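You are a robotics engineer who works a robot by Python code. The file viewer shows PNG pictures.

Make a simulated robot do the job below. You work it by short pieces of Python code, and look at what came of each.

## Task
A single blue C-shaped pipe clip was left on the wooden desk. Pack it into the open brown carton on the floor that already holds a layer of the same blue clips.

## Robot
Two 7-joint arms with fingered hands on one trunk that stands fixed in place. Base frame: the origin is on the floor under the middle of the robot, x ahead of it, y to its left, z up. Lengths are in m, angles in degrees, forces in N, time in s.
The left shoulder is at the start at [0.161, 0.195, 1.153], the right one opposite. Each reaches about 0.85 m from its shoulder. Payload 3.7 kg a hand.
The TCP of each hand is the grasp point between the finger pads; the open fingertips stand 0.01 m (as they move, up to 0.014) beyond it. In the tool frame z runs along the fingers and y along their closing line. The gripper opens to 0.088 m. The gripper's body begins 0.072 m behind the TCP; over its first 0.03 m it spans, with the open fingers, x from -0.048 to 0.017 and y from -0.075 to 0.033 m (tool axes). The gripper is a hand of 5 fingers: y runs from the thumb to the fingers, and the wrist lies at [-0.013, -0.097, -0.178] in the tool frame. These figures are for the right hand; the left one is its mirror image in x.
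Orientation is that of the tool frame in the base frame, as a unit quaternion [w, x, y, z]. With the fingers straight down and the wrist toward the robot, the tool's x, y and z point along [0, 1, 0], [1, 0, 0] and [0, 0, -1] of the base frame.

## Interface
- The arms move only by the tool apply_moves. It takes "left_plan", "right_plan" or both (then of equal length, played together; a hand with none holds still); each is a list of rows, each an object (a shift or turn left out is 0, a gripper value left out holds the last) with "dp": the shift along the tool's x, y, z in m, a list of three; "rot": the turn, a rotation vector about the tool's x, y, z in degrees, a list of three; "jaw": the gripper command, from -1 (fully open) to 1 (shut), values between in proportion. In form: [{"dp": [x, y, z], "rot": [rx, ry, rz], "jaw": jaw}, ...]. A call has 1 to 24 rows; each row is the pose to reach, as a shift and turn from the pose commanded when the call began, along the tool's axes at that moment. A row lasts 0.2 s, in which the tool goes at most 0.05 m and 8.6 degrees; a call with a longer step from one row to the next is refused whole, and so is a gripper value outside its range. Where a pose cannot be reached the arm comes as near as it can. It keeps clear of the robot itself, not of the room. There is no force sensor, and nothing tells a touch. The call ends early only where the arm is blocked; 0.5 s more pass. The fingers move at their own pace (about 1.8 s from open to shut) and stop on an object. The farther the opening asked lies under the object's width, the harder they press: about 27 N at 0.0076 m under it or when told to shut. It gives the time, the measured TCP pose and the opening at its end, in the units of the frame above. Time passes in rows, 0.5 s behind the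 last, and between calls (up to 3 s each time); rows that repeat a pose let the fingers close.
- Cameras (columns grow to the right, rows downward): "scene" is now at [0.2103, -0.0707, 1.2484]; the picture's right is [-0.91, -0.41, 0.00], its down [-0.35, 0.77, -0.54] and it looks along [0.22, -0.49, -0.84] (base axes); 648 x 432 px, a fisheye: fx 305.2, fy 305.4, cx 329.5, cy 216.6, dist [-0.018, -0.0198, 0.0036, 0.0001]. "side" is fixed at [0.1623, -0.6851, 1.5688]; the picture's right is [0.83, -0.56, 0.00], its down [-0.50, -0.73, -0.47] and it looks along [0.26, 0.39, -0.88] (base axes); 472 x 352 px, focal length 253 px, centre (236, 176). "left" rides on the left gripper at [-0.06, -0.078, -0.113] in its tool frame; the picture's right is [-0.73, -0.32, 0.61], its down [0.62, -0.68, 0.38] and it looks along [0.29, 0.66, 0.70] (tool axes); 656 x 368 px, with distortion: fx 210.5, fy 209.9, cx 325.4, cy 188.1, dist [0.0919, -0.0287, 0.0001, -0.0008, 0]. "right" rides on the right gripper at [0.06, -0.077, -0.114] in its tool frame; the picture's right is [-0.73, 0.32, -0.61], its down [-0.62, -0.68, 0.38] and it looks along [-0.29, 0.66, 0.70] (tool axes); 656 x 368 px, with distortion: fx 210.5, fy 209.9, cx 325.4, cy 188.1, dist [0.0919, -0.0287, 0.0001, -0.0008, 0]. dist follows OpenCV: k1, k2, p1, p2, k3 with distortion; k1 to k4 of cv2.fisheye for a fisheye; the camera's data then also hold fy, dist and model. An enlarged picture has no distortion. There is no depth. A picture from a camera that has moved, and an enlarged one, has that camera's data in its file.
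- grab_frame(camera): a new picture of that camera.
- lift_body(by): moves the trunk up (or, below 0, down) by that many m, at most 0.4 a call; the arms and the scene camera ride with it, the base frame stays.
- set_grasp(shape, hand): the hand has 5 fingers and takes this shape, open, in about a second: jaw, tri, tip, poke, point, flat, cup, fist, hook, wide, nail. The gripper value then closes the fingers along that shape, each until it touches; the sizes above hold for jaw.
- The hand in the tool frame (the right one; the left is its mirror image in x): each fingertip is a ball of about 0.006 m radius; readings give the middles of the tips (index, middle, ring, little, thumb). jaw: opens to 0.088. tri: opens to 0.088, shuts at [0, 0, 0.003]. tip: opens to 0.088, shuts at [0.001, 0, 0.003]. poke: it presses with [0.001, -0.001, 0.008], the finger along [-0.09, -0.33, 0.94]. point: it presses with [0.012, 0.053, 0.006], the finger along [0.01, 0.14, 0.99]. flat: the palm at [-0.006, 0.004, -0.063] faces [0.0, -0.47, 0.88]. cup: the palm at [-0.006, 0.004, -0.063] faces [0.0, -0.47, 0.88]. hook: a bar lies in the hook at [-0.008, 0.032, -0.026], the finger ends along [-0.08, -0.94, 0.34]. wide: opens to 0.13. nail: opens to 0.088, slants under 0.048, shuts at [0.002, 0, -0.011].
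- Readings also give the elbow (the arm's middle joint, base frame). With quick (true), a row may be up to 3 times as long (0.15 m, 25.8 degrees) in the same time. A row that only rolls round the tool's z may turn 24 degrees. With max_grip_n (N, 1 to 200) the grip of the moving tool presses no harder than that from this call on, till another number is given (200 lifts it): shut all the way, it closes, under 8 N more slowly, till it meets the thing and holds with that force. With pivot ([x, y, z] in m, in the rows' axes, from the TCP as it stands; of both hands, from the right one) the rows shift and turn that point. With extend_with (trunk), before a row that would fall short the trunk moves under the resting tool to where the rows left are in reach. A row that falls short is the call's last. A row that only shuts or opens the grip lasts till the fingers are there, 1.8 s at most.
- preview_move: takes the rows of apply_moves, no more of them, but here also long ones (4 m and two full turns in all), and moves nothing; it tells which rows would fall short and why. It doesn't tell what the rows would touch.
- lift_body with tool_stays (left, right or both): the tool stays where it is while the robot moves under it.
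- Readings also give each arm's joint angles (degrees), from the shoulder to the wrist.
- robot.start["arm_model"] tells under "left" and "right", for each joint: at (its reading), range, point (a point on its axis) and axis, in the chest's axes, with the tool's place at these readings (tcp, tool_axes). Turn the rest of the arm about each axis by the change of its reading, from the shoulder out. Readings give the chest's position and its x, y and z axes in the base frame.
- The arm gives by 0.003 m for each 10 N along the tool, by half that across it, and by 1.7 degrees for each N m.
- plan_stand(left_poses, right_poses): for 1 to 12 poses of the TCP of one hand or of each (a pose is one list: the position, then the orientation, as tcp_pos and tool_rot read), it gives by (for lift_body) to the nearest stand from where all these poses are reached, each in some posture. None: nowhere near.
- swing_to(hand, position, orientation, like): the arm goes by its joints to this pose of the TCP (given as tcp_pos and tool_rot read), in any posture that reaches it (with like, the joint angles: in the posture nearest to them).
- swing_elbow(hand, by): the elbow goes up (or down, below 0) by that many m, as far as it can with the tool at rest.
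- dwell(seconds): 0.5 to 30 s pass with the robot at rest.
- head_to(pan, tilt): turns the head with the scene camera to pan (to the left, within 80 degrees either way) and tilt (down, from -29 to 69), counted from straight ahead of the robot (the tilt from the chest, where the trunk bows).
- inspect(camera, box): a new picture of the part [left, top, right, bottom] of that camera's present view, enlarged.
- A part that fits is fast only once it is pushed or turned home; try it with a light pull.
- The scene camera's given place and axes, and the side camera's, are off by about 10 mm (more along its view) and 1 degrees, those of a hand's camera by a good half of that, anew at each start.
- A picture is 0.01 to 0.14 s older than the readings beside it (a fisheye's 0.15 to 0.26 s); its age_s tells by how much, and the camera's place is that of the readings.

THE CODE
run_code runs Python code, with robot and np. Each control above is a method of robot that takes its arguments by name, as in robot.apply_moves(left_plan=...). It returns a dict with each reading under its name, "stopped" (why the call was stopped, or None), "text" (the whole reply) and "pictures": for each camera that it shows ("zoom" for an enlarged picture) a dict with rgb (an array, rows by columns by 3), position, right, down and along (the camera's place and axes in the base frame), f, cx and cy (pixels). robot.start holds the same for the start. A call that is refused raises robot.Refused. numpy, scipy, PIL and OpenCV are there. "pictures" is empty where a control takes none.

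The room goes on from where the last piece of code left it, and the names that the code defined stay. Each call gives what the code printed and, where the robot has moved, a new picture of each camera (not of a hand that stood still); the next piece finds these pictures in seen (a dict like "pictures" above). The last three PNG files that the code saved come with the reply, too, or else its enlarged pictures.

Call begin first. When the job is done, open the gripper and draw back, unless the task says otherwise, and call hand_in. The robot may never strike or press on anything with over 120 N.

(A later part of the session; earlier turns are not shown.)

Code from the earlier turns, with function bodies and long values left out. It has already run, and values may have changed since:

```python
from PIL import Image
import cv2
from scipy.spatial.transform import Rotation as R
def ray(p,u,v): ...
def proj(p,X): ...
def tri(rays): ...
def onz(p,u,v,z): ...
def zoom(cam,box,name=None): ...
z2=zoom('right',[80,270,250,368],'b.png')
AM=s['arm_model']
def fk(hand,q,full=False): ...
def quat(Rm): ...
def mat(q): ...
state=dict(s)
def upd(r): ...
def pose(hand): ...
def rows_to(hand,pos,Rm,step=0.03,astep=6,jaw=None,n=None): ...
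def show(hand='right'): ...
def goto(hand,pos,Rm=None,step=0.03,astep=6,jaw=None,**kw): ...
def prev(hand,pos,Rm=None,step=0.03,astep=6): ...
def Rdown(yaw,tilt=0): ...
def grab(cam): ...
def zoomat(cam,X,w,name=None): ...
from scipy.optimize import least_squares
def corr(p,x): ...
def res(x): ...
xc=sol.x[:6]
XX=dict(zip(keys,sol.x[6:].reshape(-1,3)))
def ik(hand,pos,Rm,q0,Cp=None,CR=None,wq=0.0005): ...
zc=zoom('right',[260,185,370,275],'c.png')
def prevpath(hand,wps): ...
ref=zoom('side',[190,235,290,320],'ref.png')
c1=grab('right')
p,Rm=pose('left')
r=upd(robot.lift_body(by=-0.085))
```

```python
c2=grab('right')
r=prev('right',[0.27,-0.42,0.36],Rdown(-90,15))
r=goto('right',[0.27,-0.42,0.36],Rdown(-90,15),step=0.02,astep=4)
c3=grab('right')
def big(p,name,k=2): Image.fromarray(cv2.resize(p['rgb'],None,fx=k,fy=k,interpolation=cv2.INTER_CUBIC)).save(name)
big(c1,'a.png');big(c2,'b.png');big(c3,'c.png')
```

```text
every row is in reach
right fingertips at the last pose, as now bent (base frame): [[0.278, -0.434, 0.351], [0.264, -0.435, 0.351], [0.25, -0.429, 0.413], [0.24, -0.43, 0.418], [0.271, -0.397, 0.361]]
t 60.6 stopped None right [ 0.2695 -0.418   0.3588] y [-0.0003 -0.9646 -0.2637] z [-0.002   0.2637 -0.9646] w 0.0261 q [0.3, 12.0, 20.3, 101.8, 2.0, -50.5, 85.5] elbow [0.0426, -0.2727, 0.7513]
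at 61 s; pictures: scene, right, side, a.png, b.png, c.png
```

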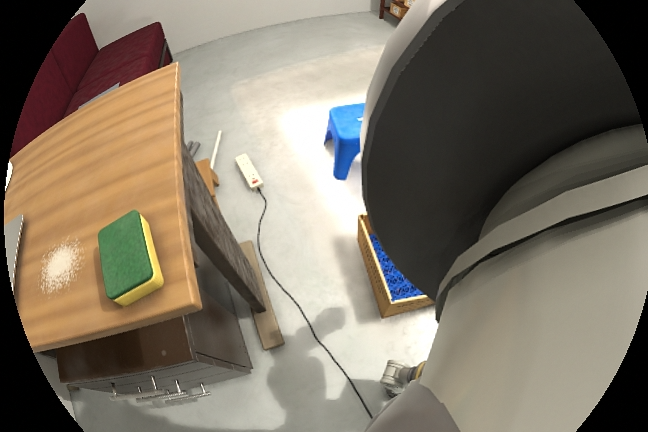

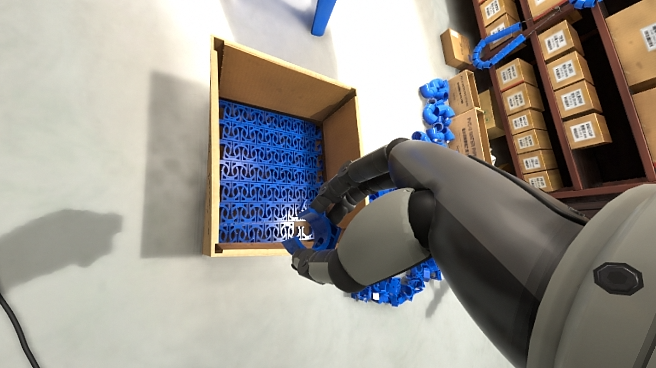

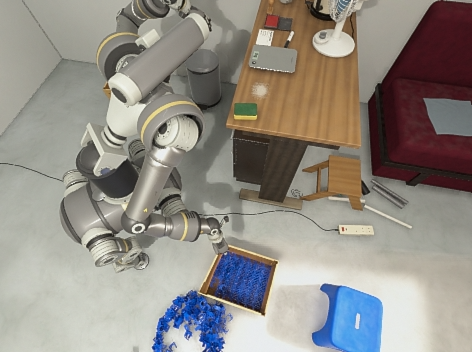

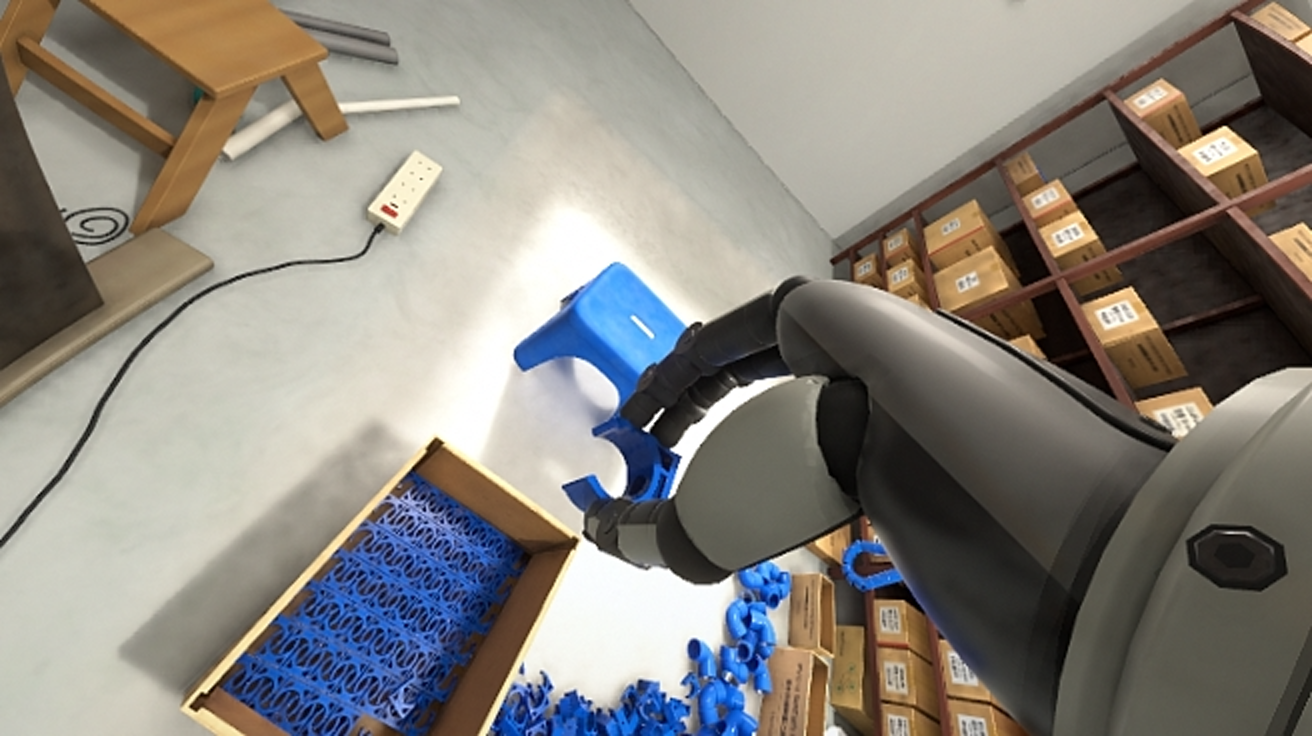

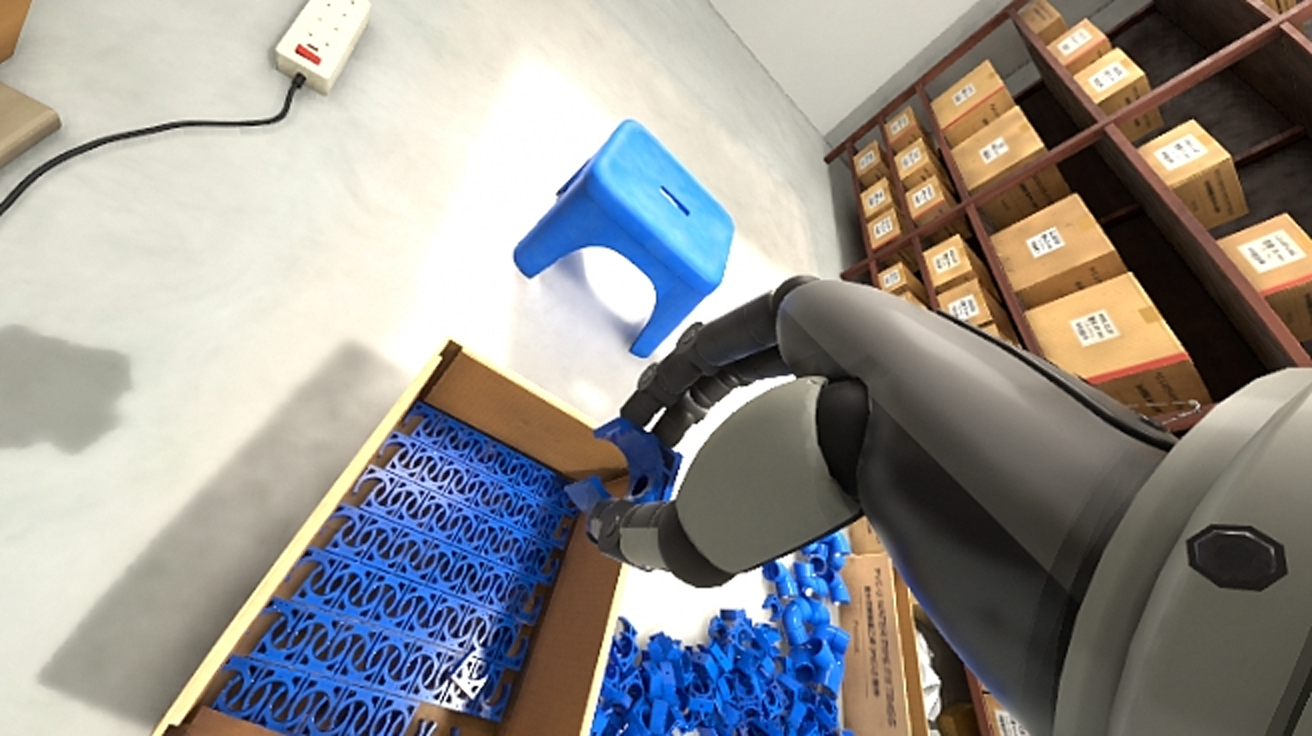

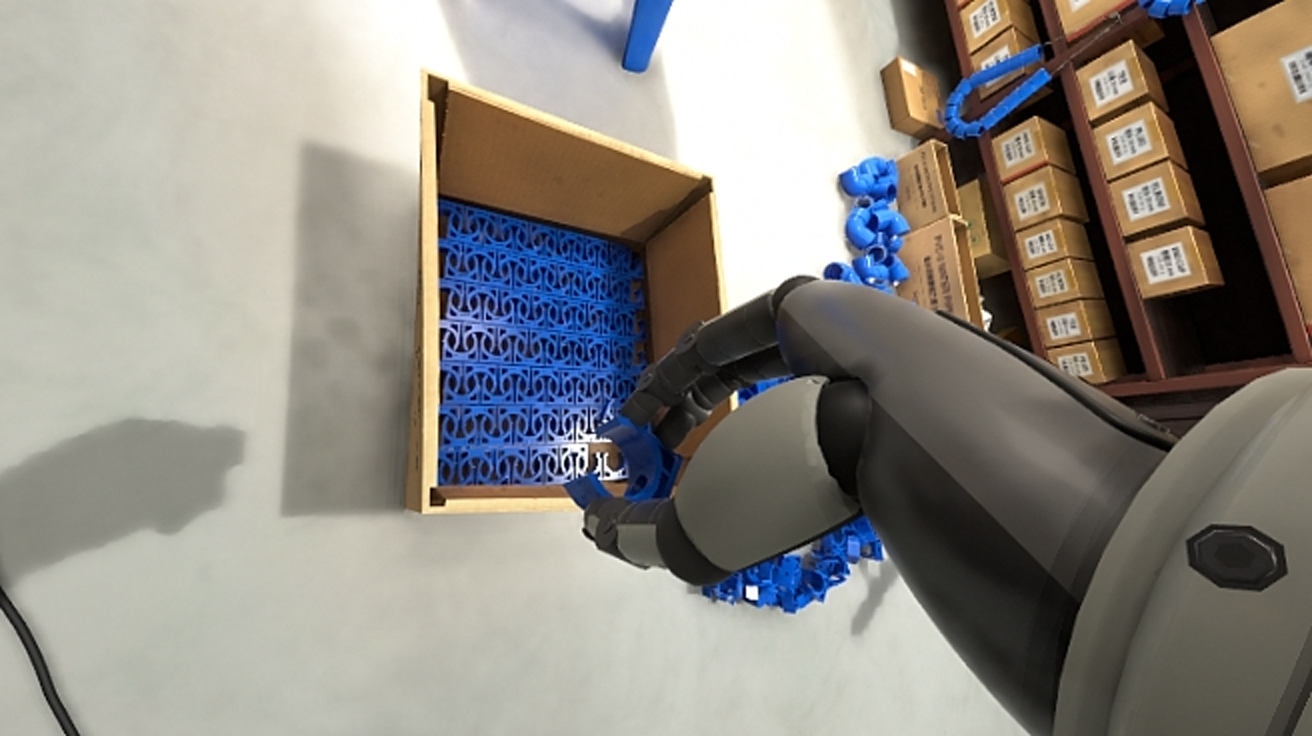

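```python
k1,k2,k3=[corr(c,xc) for c in (c1,c2,c3)]
h=lambda p,u,v: ray(p,(u-0.5)/2,(v-0.5)/2)
A=tri([h(k1,181,708),h(k3,421,513),ray(corr(z2,xc),102,162)]);print('A',A)
B=tri([h(k1,437,437),h(k2,450,339),h(k3,421,68),ray(corr(z2,xc),553,68)]);print('B',B)
Cc=tri([h(k1,580,538),h(k3,714,175),ray(ref,338,336)]);print('C',Cc)
print('layer corner C', tri([h(k1,531,556),h(k3,645,252)]), 'layer B',tri([h(k1,411,474),h(k2,418,402)]))
zr=B[0][2]
print([onz(ref,*uv,zr) for uv in [(163,34),(397,106),(338,336),(63,238)]])
Cp=np.array(state['chest position']);CR=np.array(state['chest axes']).T
sh=CR@np.array([0.02,-0.195,0])+Cp;print(sh)
q0=np.array(state['right_joint angles']);rg=np.array(AM['right']['range'])
from scipy.optimize import minimize
for xy in [(0.29,-0.45),(0.285,-0.48),(0.28,-0.52),(0.275,-0.57)]:
    f=lambda q:(CR@fk('right',q)[0]+Cp)
    so=minimize(lambda q:f(q)[2]*100,q0,bounds=rg,constraints={'type':'eq','fun':lambda q:(f(q)[:2]-xy)*100},method='SLSQP',options={'maxiter':500,'ftol':1e-9})
    print(xy,f(so.x),so.x.round(0),(CR@fk('right',so.x)[1]).T.round(2).tolist())
```

```text
A (array([ 0.2997, -0.3712,  0.1791]), [np.float64(0.0033460580557259072), np.float64(0.0047421449461418266), np.float64(0.0029371854931885136)])
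B (array([ 0.5042, -0.6262,  0.1506]), [np.float64(0.005909650638492034), np.float64(0.003860747902571184), np.float64(0.0045820763545985944), np.float64(0.004710077621790443)])
C (array([ 0.2773, -0.7886,  0.1674]), [np.float64(0.00827280919105911), np.float64(0.006972659689395622), np.float64(0.015230378307392557)])
layer corner C (array([ 0.2756, -0.7735,  0.0172]), [np.float64(0.0026810750409320358), np.float64(0.0026810750409321593)]) layer B (array([ 0.4781, -0.6184,  0.0136]), [np.float64(0.00197847332434472), np.float64(0.001978473324344681)])
[array([ 0.2836, -0.371 ,  0.1506]), array([ 0.4856, -0.62  ,  0.1506]), array([ 0.2637, -0.7861,  0.1506]), array([ 0.047 , -0.5119,  0.1506])]
[ 0.2814 -0.1951  0.9699]
(0.29, -0.45) [ 0.29   -0.45    0.1635] [ 49.  16.  13.  11. -55. -11. 127.] [[0.99, 0.08, -0.08], [0.06, -0.98, -0.19], [-0.09, 0.18, -0.98]]
(0.285, -0.48) [ 0.285  -0.48    0.1736] [ 48.  18.  17.  11. -56. -11. 127.] [[1.0, 0.02, -0.07], [0.01, -0.99, -0.15], [-0.07, 0.15, -0.99]]
(0.28, -0.52) [ 0.28  -0.52   0.189] [ 48.  21.  19.  11. -56. -11. 127.] [[1.0, -0.0, -0.07], [-0.01, -0.99, -0.1], [-0.07, 0.1, -0.99]]
(0.275, -0.57) [ 0.275  -0.57    0.2118] [ 47.  25.  19.  11. -55. -11. 127.] [[1.0, -0.01, -0.07], [-0.01, -1.0, -0.04], [-0.07, 0.04, -1.0]]
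at 61 s; pictures: none, as the robot has not moved
```

```python
r=goto('right',[0.283,-0.47,0.27],Rdown(-90,5),step=0.015,astep=3)
zd=zoom('right',[260,185,370,275],'a.png')
obs={'b_far':(436,180),'tip_far':(302,98),'tip_far_bot':(249,127),'tip_near':(250,218),'tip_near_bot':(190,244)}
cen=np.mean([XX[k] for k in ('b_far','b_near','tip_far','tip_near')],0)-[0,0,0.008]
zcc=corr(zc,xc)
def rs(x):
    Xw=R.from_rotvec(x[:3]).apply(np.array([XX[k] for k in obs])-cen)+x[3:]
    return (proj(zcc,Xw)-np.array(list(obs.values()))).ravel()
so=least_squares(rs,np.r_[0,0,0,0.72,-0.205,0.775]);print(so.x,so.fun)
n=R.from_rotvec(so.x[:3]).apply([0,0,1]);Rt=Rdown(28.5)
nt=Rt.T@n;print('clip up-normal in tool',nt,'centre in tool',Rt.T@(so.x[3:]-[0.7206,-0.2056,0.7802]))
```

```text
t 62.5 stopped None right [ 0.2846 -0.4701  0.2678] y [-0.0059 -0.9965 -0.0839] z [ 0.0023  0.0839 -0.9965] w 0.0275 q [16.7, 12.3, 18.5, 72.8, -18.9, -37.0, 97.7] elbow [0.1146, -0.2745, 0.6955]
[ 0.0178  0.0568  0.017   0.7183 -0.2066  0.7754] [ 0.099   0.1729  1.3305 -0.8787 -1.8016  0.9141 -1.2235  0.6971  1.5653
 -0.8783]
clip up-normal in tool [-0.0423  0.0418 -0.9982] centre in tool [ 0.0003 -0.0025  0.0048]
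at 62 s; pictures: scene, right, side, a.png
```

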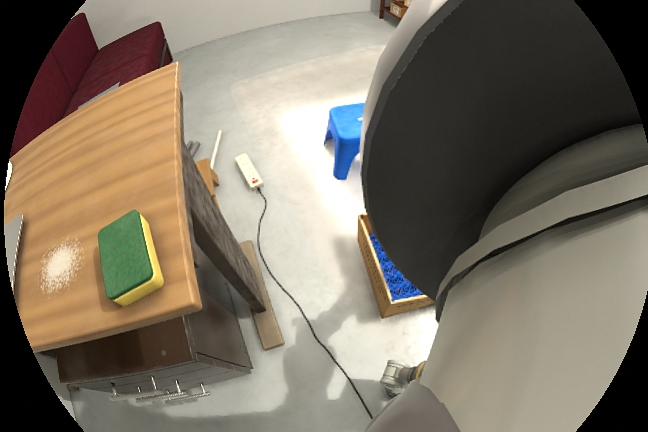

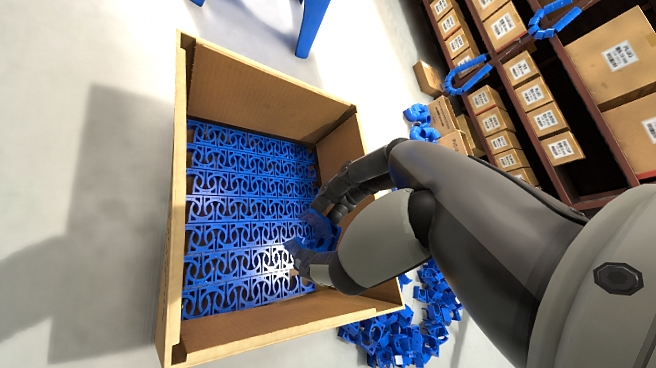

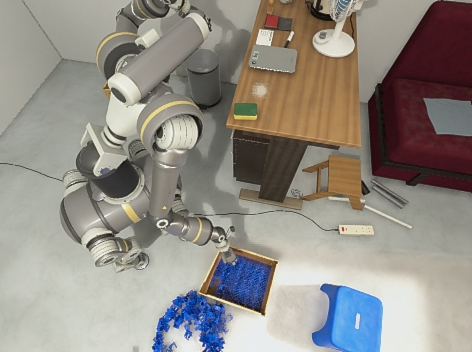

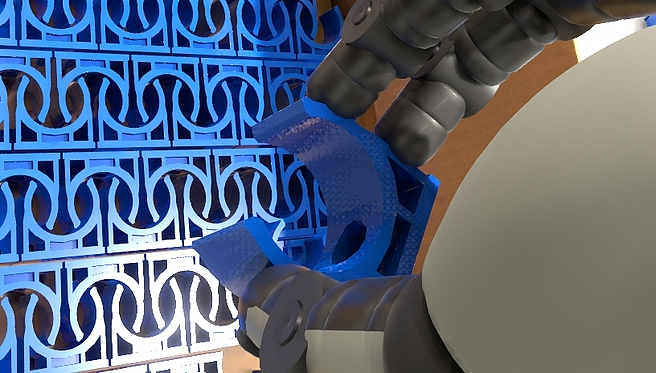

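```python
c4=grab('right');k4=corr(c4,xc);big(c4,'a.png')
print('B',tri([h(k1,437,437),h(k2,450,339),h(k3,421,68),ray(k4,177,28)]))
print('C',tri([h(k1,580,538),h(k3,714,175),ray(k4,357,105)]))
for nm,uv in {'A':(164,370),'B':(177,28),'C':(357,105),'D':(403,306)}.items(): print(nm,onz(k4,*uv,0.16))
for tilt in (0,5,9):
  for z in (0.19,0.18,0.175):
    r=robot.preview_move(right_plan=rows_to('right',[0.283,-0.475,z],Rdown(-90,tilt),0.01,3));print(tilt,z,r['text'].split('right fingertips')[0][:400])
```

```text
B (array([ 0.4983, -0.6188,  0.1645]), [np.float64(0.005280757790965445), np.float64(0.0031637557354702796), np.float64(0.004425809956203363), np.float64(0.0026836669543519116)])
C (array([ 0.2836, -0.7886,  0.1705]), [np.float64(0.002048830812050886), np.float64(0.0012285733394998945), np.float64(0.002756730820767474)])
A [ 0.2961 -0.3674  0.16  ]
B [ 0.5044 -0.623   0.16  ]
C [ 0.2777 -0.808   0.16  ]
D [ 0.0528 -0.5207  0.16  ]
0 0.19 every row is in reach

0 0.18 every row is in reach

0 0.175 every row is in reach

5 0.19 every row is in reach

5 0.18 every row is in reach

5 0.175 every row is in reach

9 0.19 every row is in reach

9 0.18 every row is in reach

9 0.175 every row is in reach
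at 62 s; pictures: scene, side, a.png
```

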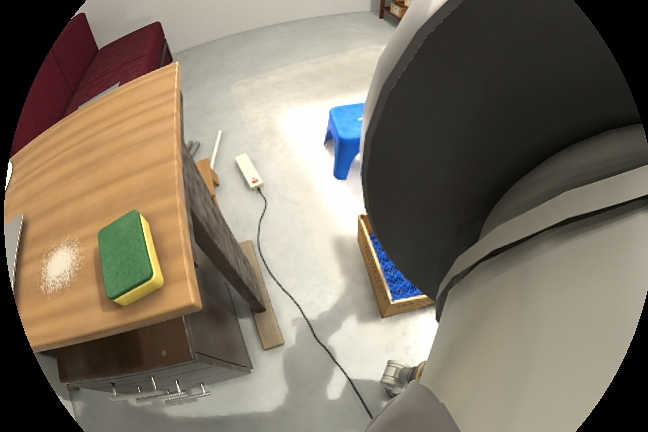

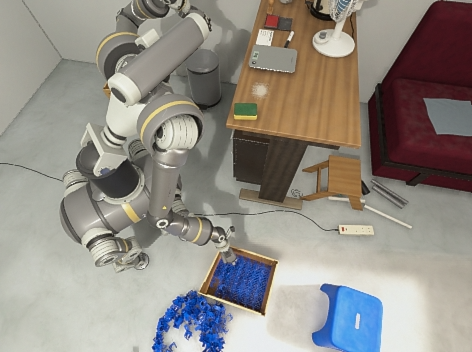

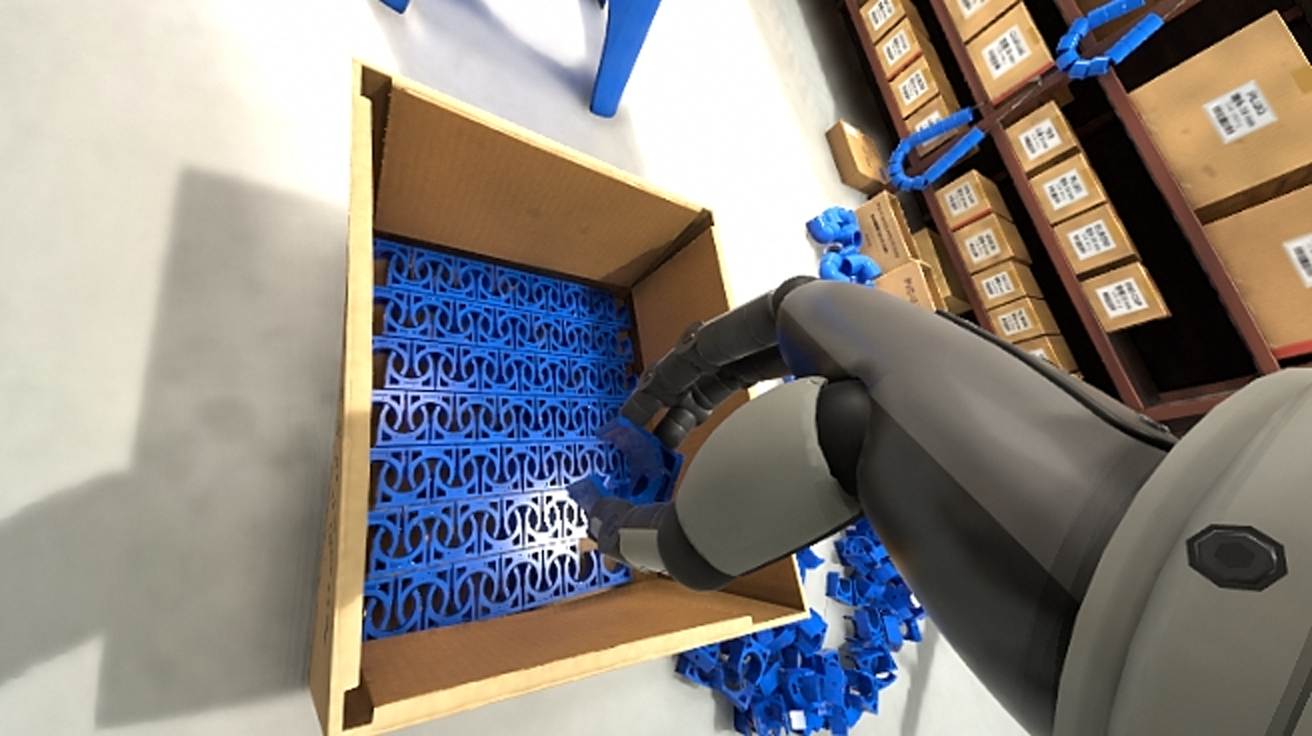

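```python
best=None
for z in (0.175,0.17,0.166,0.162,0.158,0.15):
    r=robot.preview_move(right_plan=rows_to('right',[0.282,-0.465,z],Rdown(-90,7),0.008,3));print(z,r['text'].split('right fingertips')[0][:300])
    if 'every row is in reach' in r['text']: best=z
    else: break
r=goto('right',[0.282,-0.465,0.20],Rdown(-90,7),step=0.01,astep=3)
r=goto('right',[0.282,-0.465,best+0.001],Rdown(-90,7),step=0.004,astep=3);print(r['text'])
r=upd(robot.dwell(seconds=1));show()
c5=grab('right');big(c5,'a.png')
zz=zoom('side',[190,225,290,320],'b.png')
```

```text
0.175 every row is in reach

0.17 every row is in reach

0.166 every row is in reach

0.162 right hand would fall short: row 14 (row 14: the arm is stretched; short by 0.007 m and 0.0 degrees; no clear posture reaches the last pose from here; with extend_with the robot looks for a place from which the rows are in reach)

t 64.2 stopped None right [ 0.2815 -0.4665  0.2025] y [ 0.0038 -0.993  -0.1178] z [-0.0042  0.1178 -0.993 ] w 0.0275 q [30.0, 12.0, 20.2, 46.1, -29.4, -22.8, 103.0] elbow [0.1823, -0.2755, 0.6626]
t 66.7 stopped None right [ 0.283  -0.4642  0.1693] y [-0.0019 -0.9921 -0.1258] z [ 0.0021  0.1257 -0.9921] w 0.0273 q [45.5, 15.4, 21.1, 13.7, -79.7, -11.2, 150.3] elbow [0.267, -0.2933, 0.6504]
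time: 66.7
left_tcp_pos: [0.6206, 0.2696, 0.9125]
left_tool_rot: [-0.001, 0.706, 0.708, 0.001]
left_grip_width: 0.0878
left_shape: jaw
left_fingertips: [[-0.0041, 0.0489, 0.0013], [0.0092, 0.0499, 0.0035], [0.0227, 0.0494, -0.0006], [0.0361, 0.0474, -0.0154], [0.0, -0.0506, 0.001]]
left_joint angles: [106.5, 70.2, -19.7, 138.5, 75.3, -102.8, 53.0]
left_elbow: [0.3953, 0.5041, 0.9189]
right_tcp_pos: [0.283, -0.4642, 0.1693]
right_tool_rot: [-0.063, 0.998, -0.001, 0.001]
right_grip_width: 0.0273
right_shape: tri
right_fingertips: [[0.0056, 0.0163, 0.0031], [-0.0071, 0.0182, 0.0027], [-0.0213, -0.0044, -0.0551], [-0.0309, -0.0045, -0.0601], [-0.0009, -0.022, 0.0017]]
right_joint angles: [45.5, 15.4, 21.1, 13.7, -79.7, -11.2, 150.3]
right_elbow: [0.267, -0.2933, 0.6504]
right joints allow a turn about the tool's z of: [20.0, 0.0]
trunk travel left (down, up): [0.0, 0.416]
chest position: [0.2694, -0.0002, 0.9861]
chest axes: [[0.5996, 0.0, -0.8003], [0.0, 1.0, -0.0001], [0.8003, 0.0, 0.5996]]
head pan, tilt: [-65.7, 57.5]
t 67.7 stopped None right [ 0.2828 -0.4641  0.1692] y [-0.0019 -0.9921 -0.1258] z [ 0.0021  0.1257 -0.9921] w 0.0274 q [45.5, 15.4, 21.1, 13.8, -79.6, -11.2, 150.2] elbow [0.2663, -0.2935, 0.6483]
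at 68 s; pictures: scene, right, side, a.png, b.png
```

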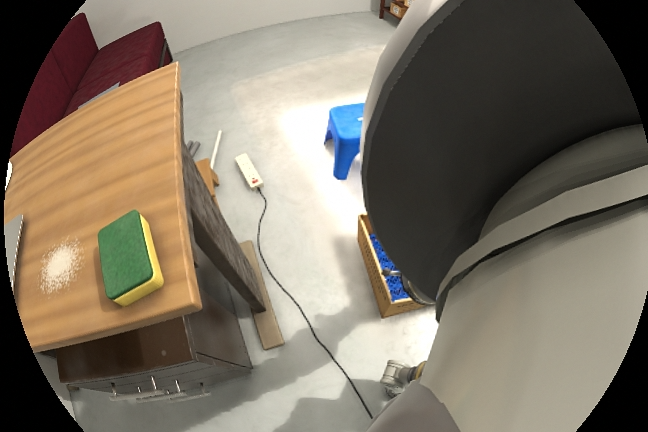

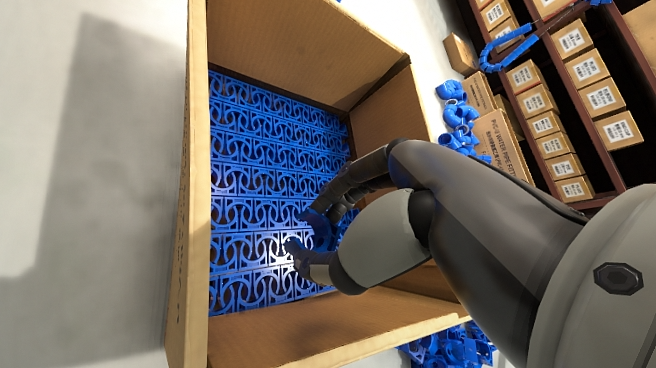

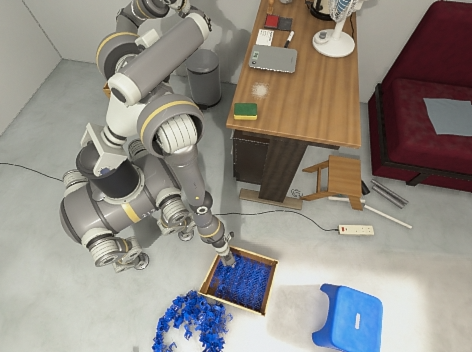

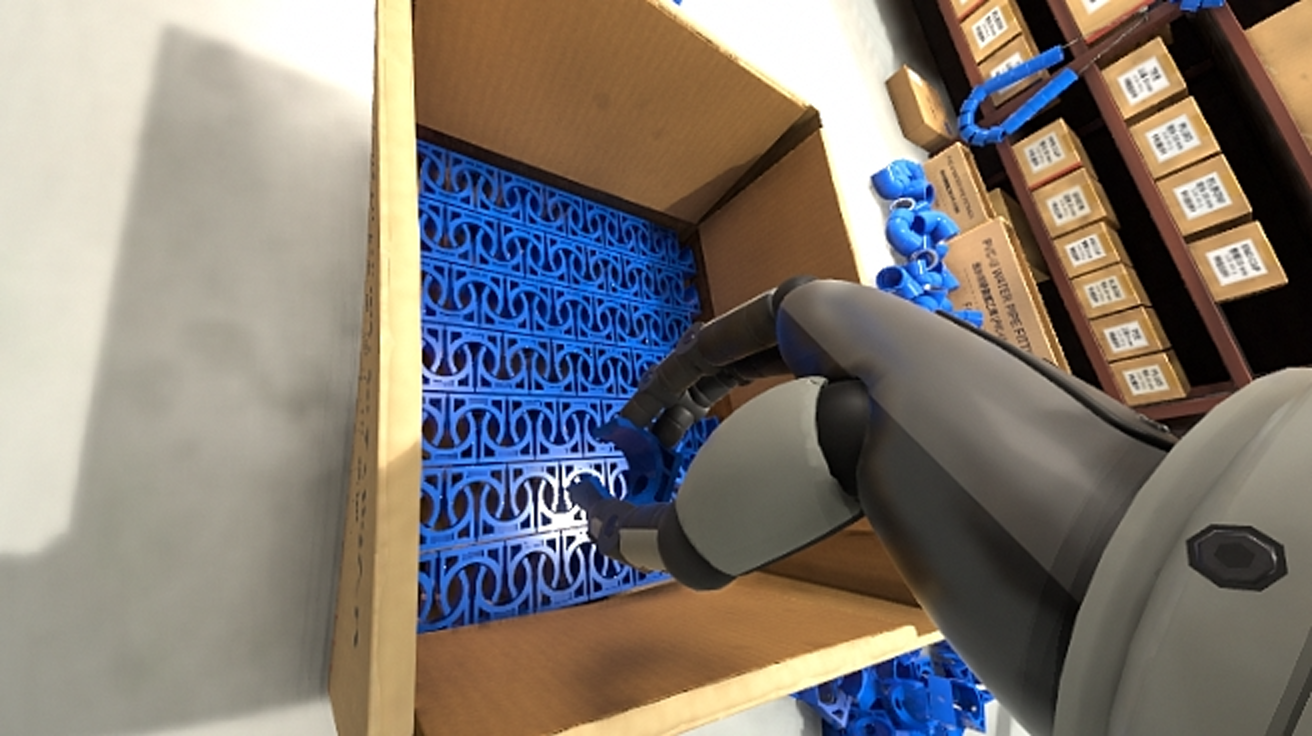

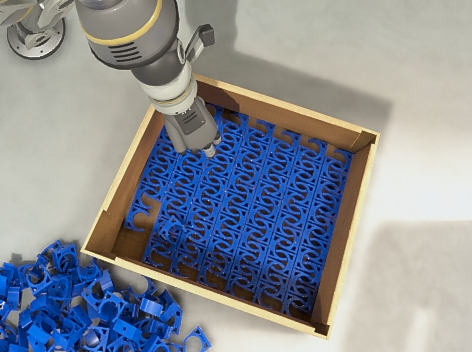

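```python
r=upd(robot.apply_moves(right_plan=[{'jaw':-0.2}]*3));show()
r=upd(robot.dwell(seconds=2));show()
c6=grab('right');big(c6,'a.png')
r=goto('right',[0.283,-0.47,0.27],Rdown(-90,5),step=0.01,astep=3)
ze=zoom('right',[150,130,400,340],'b.png')
zz=zoom('side',[190,235,290,320],'c.png')
```

```text
t 69.6 stopped None right [ 0.2829 -0.4642  0.1692] y [-0.0019 -0.9921 -0.1258] z [ 0.0021  0.1257 -0.9921] w 0.0526 q [45.5, 15.4, 21.1, 13.8, -79.6, -11.2, 150.2] elbow [0.2663, -0.2935, 0.6483]
t 71.6 stopped None right [ 0.2829 -0.4642  0.1692] y [-0.0019 -0.9921 -0.1258] z [ 0.0021  0.1257 -0.9921] w 0.0526 q [45.5, 15.4, 21.1, 13.8, -79.6, -11.2, 150.2] elbow [0.2663, -0.2935, 0.6483]
t 74.7 stopped None right [ 0.2824 -0.4703  0.2709] y [-0.002  -0.9959 -0.0899] z [ 0.0001  0.0899 -0.996 ] w 0.0526 q [15.5, 14.7, 15.3, 73.3, -18.1, -37.8, 101.2] elbow [0.1075, -0.2873, 0.7015]
at 75 s; pictures: scene, right, side, a.png, b.png, c.png
```

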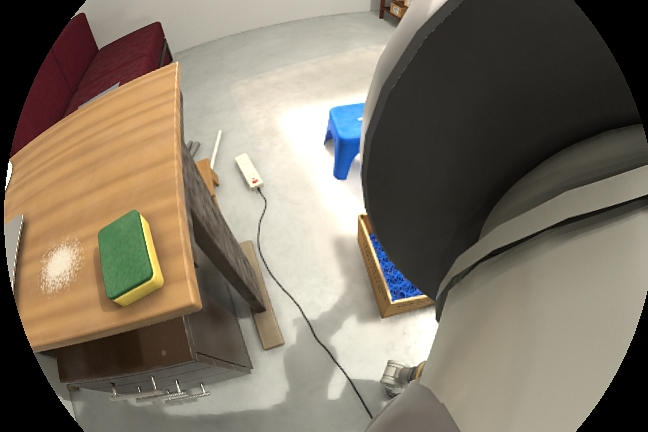

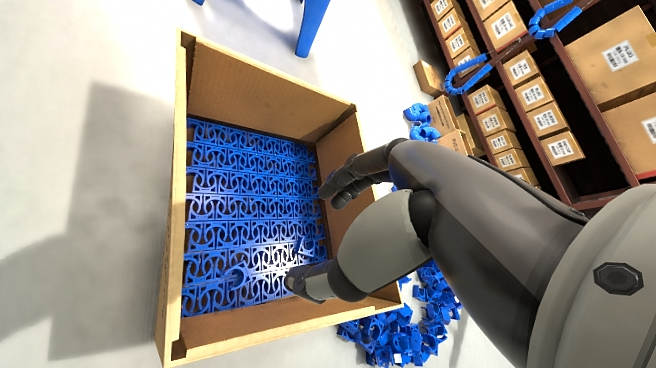

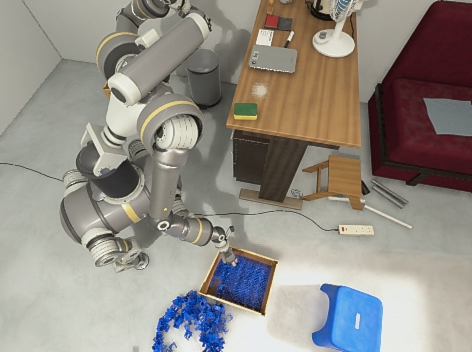

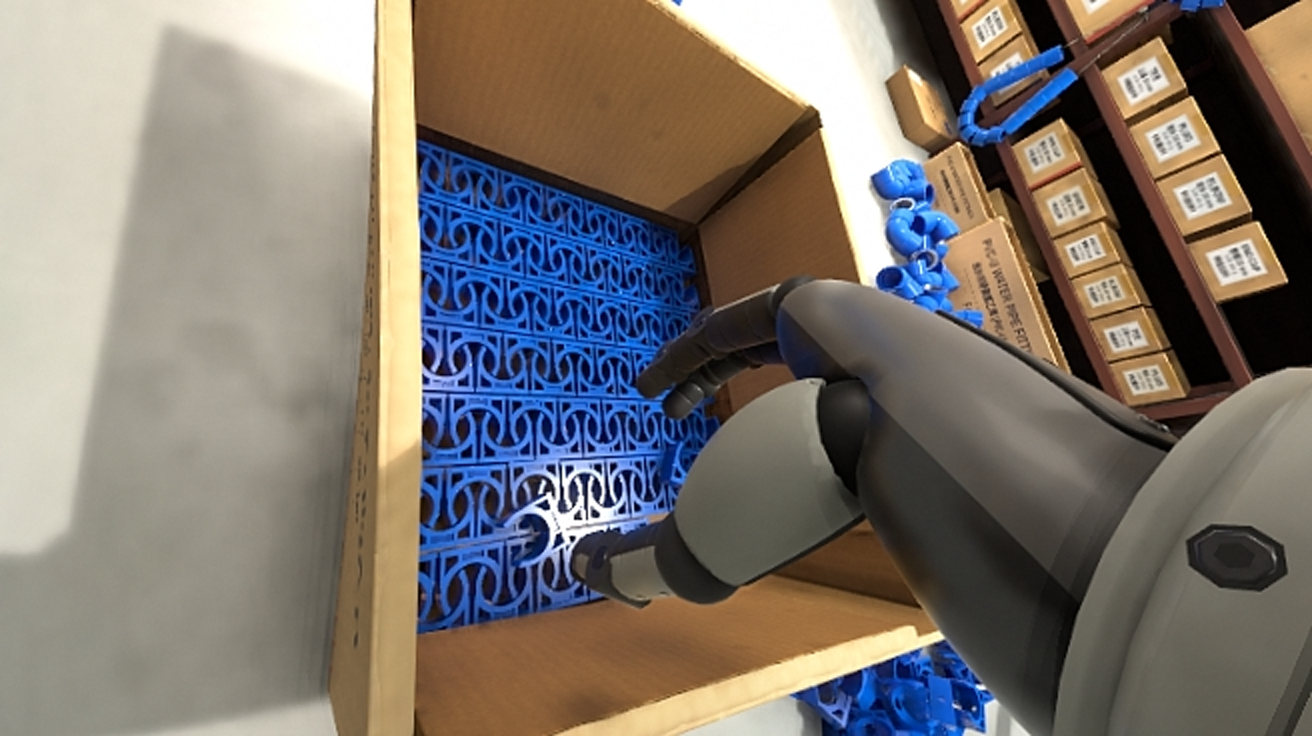

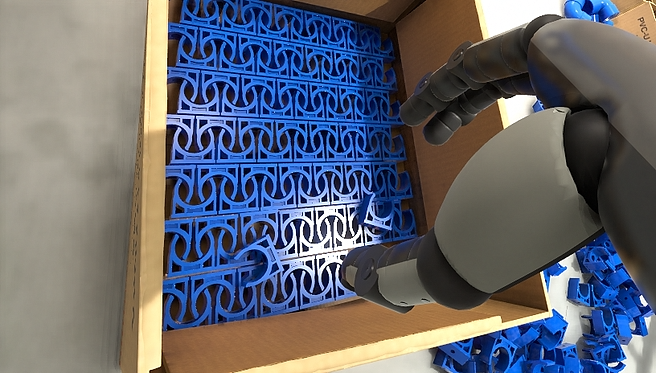

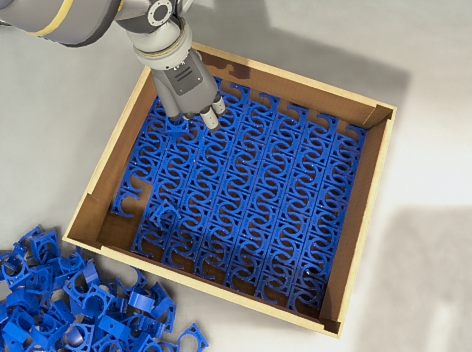

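```python
zf=zoom('right',[200,250,280,310],'a.png')
r=goto('right',[0.32,-0.50,0.48],Rdown(-65),step=0.02,astep=4,jaw=-1)
r=upd(robot.lift_body(by=0.175));show();show('left')
r=goto('right',[0.40,-0.46,0.80],Rdown(-30),step=0.025,astep=5)
r=upd(robot.dwell(seconds=1))
zz=zoom('side',[190,235,290,320],'b.png')
zz2=zoom('side',[215,0,375,150],'c.png')
```

```text
t 77.3 stopped None right [ 0.3192 -0.4996  0.4785] y [ 0.4273 -0.9041  0.0011] z [-0.0035 -0.0028 -1.    ] w 0.082 q [-16.6, 30.3, 24.5, 117.9, -5.2, -45.8, 89.2] elbow [0.0304, -0.3761, 0.8466]
t 80.0 stopped None right [ 0.3208 -0.4993  0.6523] y [ 0.4273 -0.9041  0.003 ] z [-0.003  -0.0048 -1.    ] w 0.082 q [-13.3, 11.5, 32.8, 112.7, -0.3, -59.8, 48.3] elbow [-0.004, -0.2776, 0.8745]
t 80.0 stopped None left [0.6221 0.2688 1.0846] y [1.     0.     0.0014] z [ 0.0014 -0.0042 -1.    ] w 0.0878 q [83.1, 54.5, -31.3, 116.0, 59.9, -101.5, 40.0] elbow [0.3533, 0.4572, 1.0762]
t 81.8 stopped None right [ 0.3986 -0.4593  0.8025] y [ 0.8652 -0.5015  0.0035] z [ 0.002  -0.0035 -1.    ] w 0.082 q [-19.1, 33.7, 37.0, 130.9, 29.8, -69.3, 30.5] elbow [0.0013, -0.3939, 0.9375]
at 83 s; pictures: scene, right, left, side, a.png, b.png, c.png
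```

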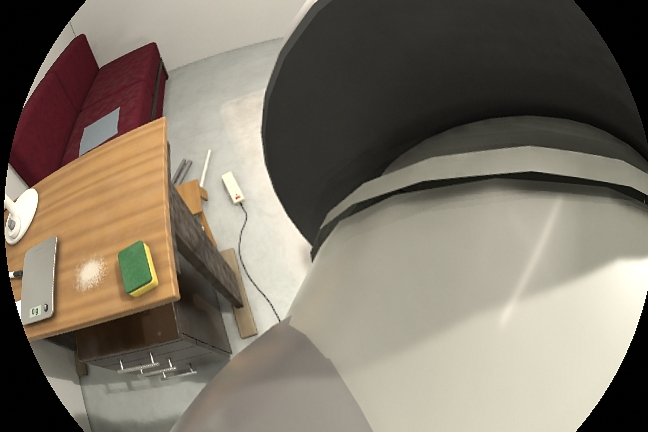

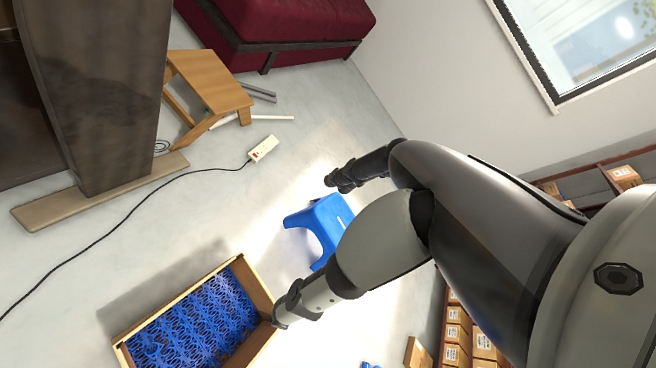

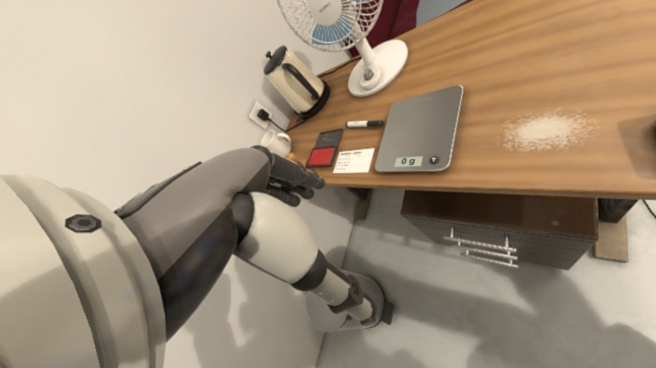

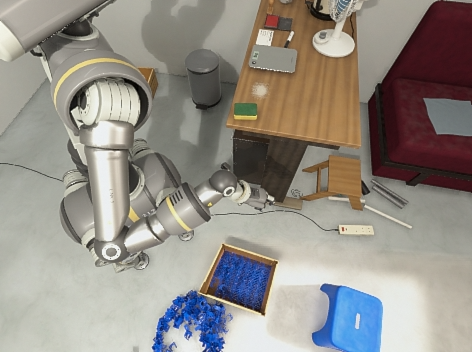

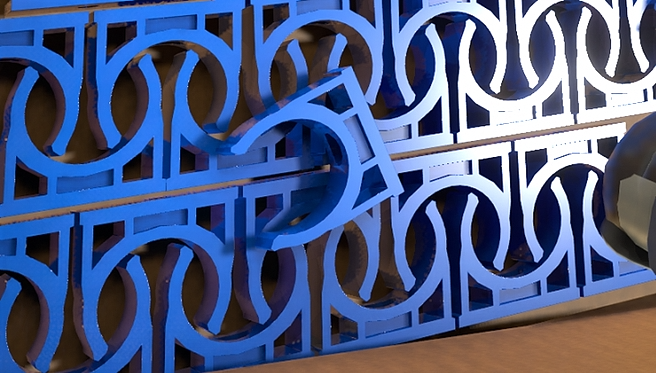

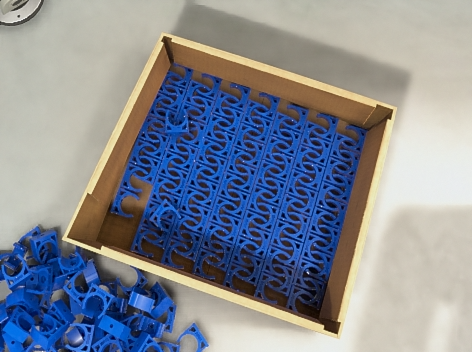

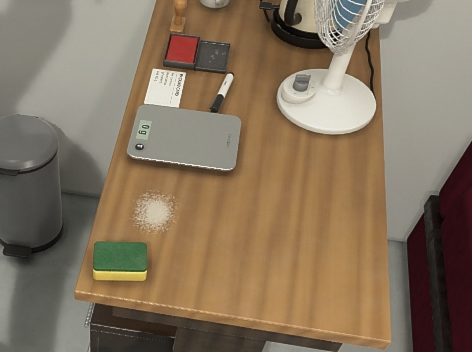

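Request:
hand_in()

```text
Handed in.
```

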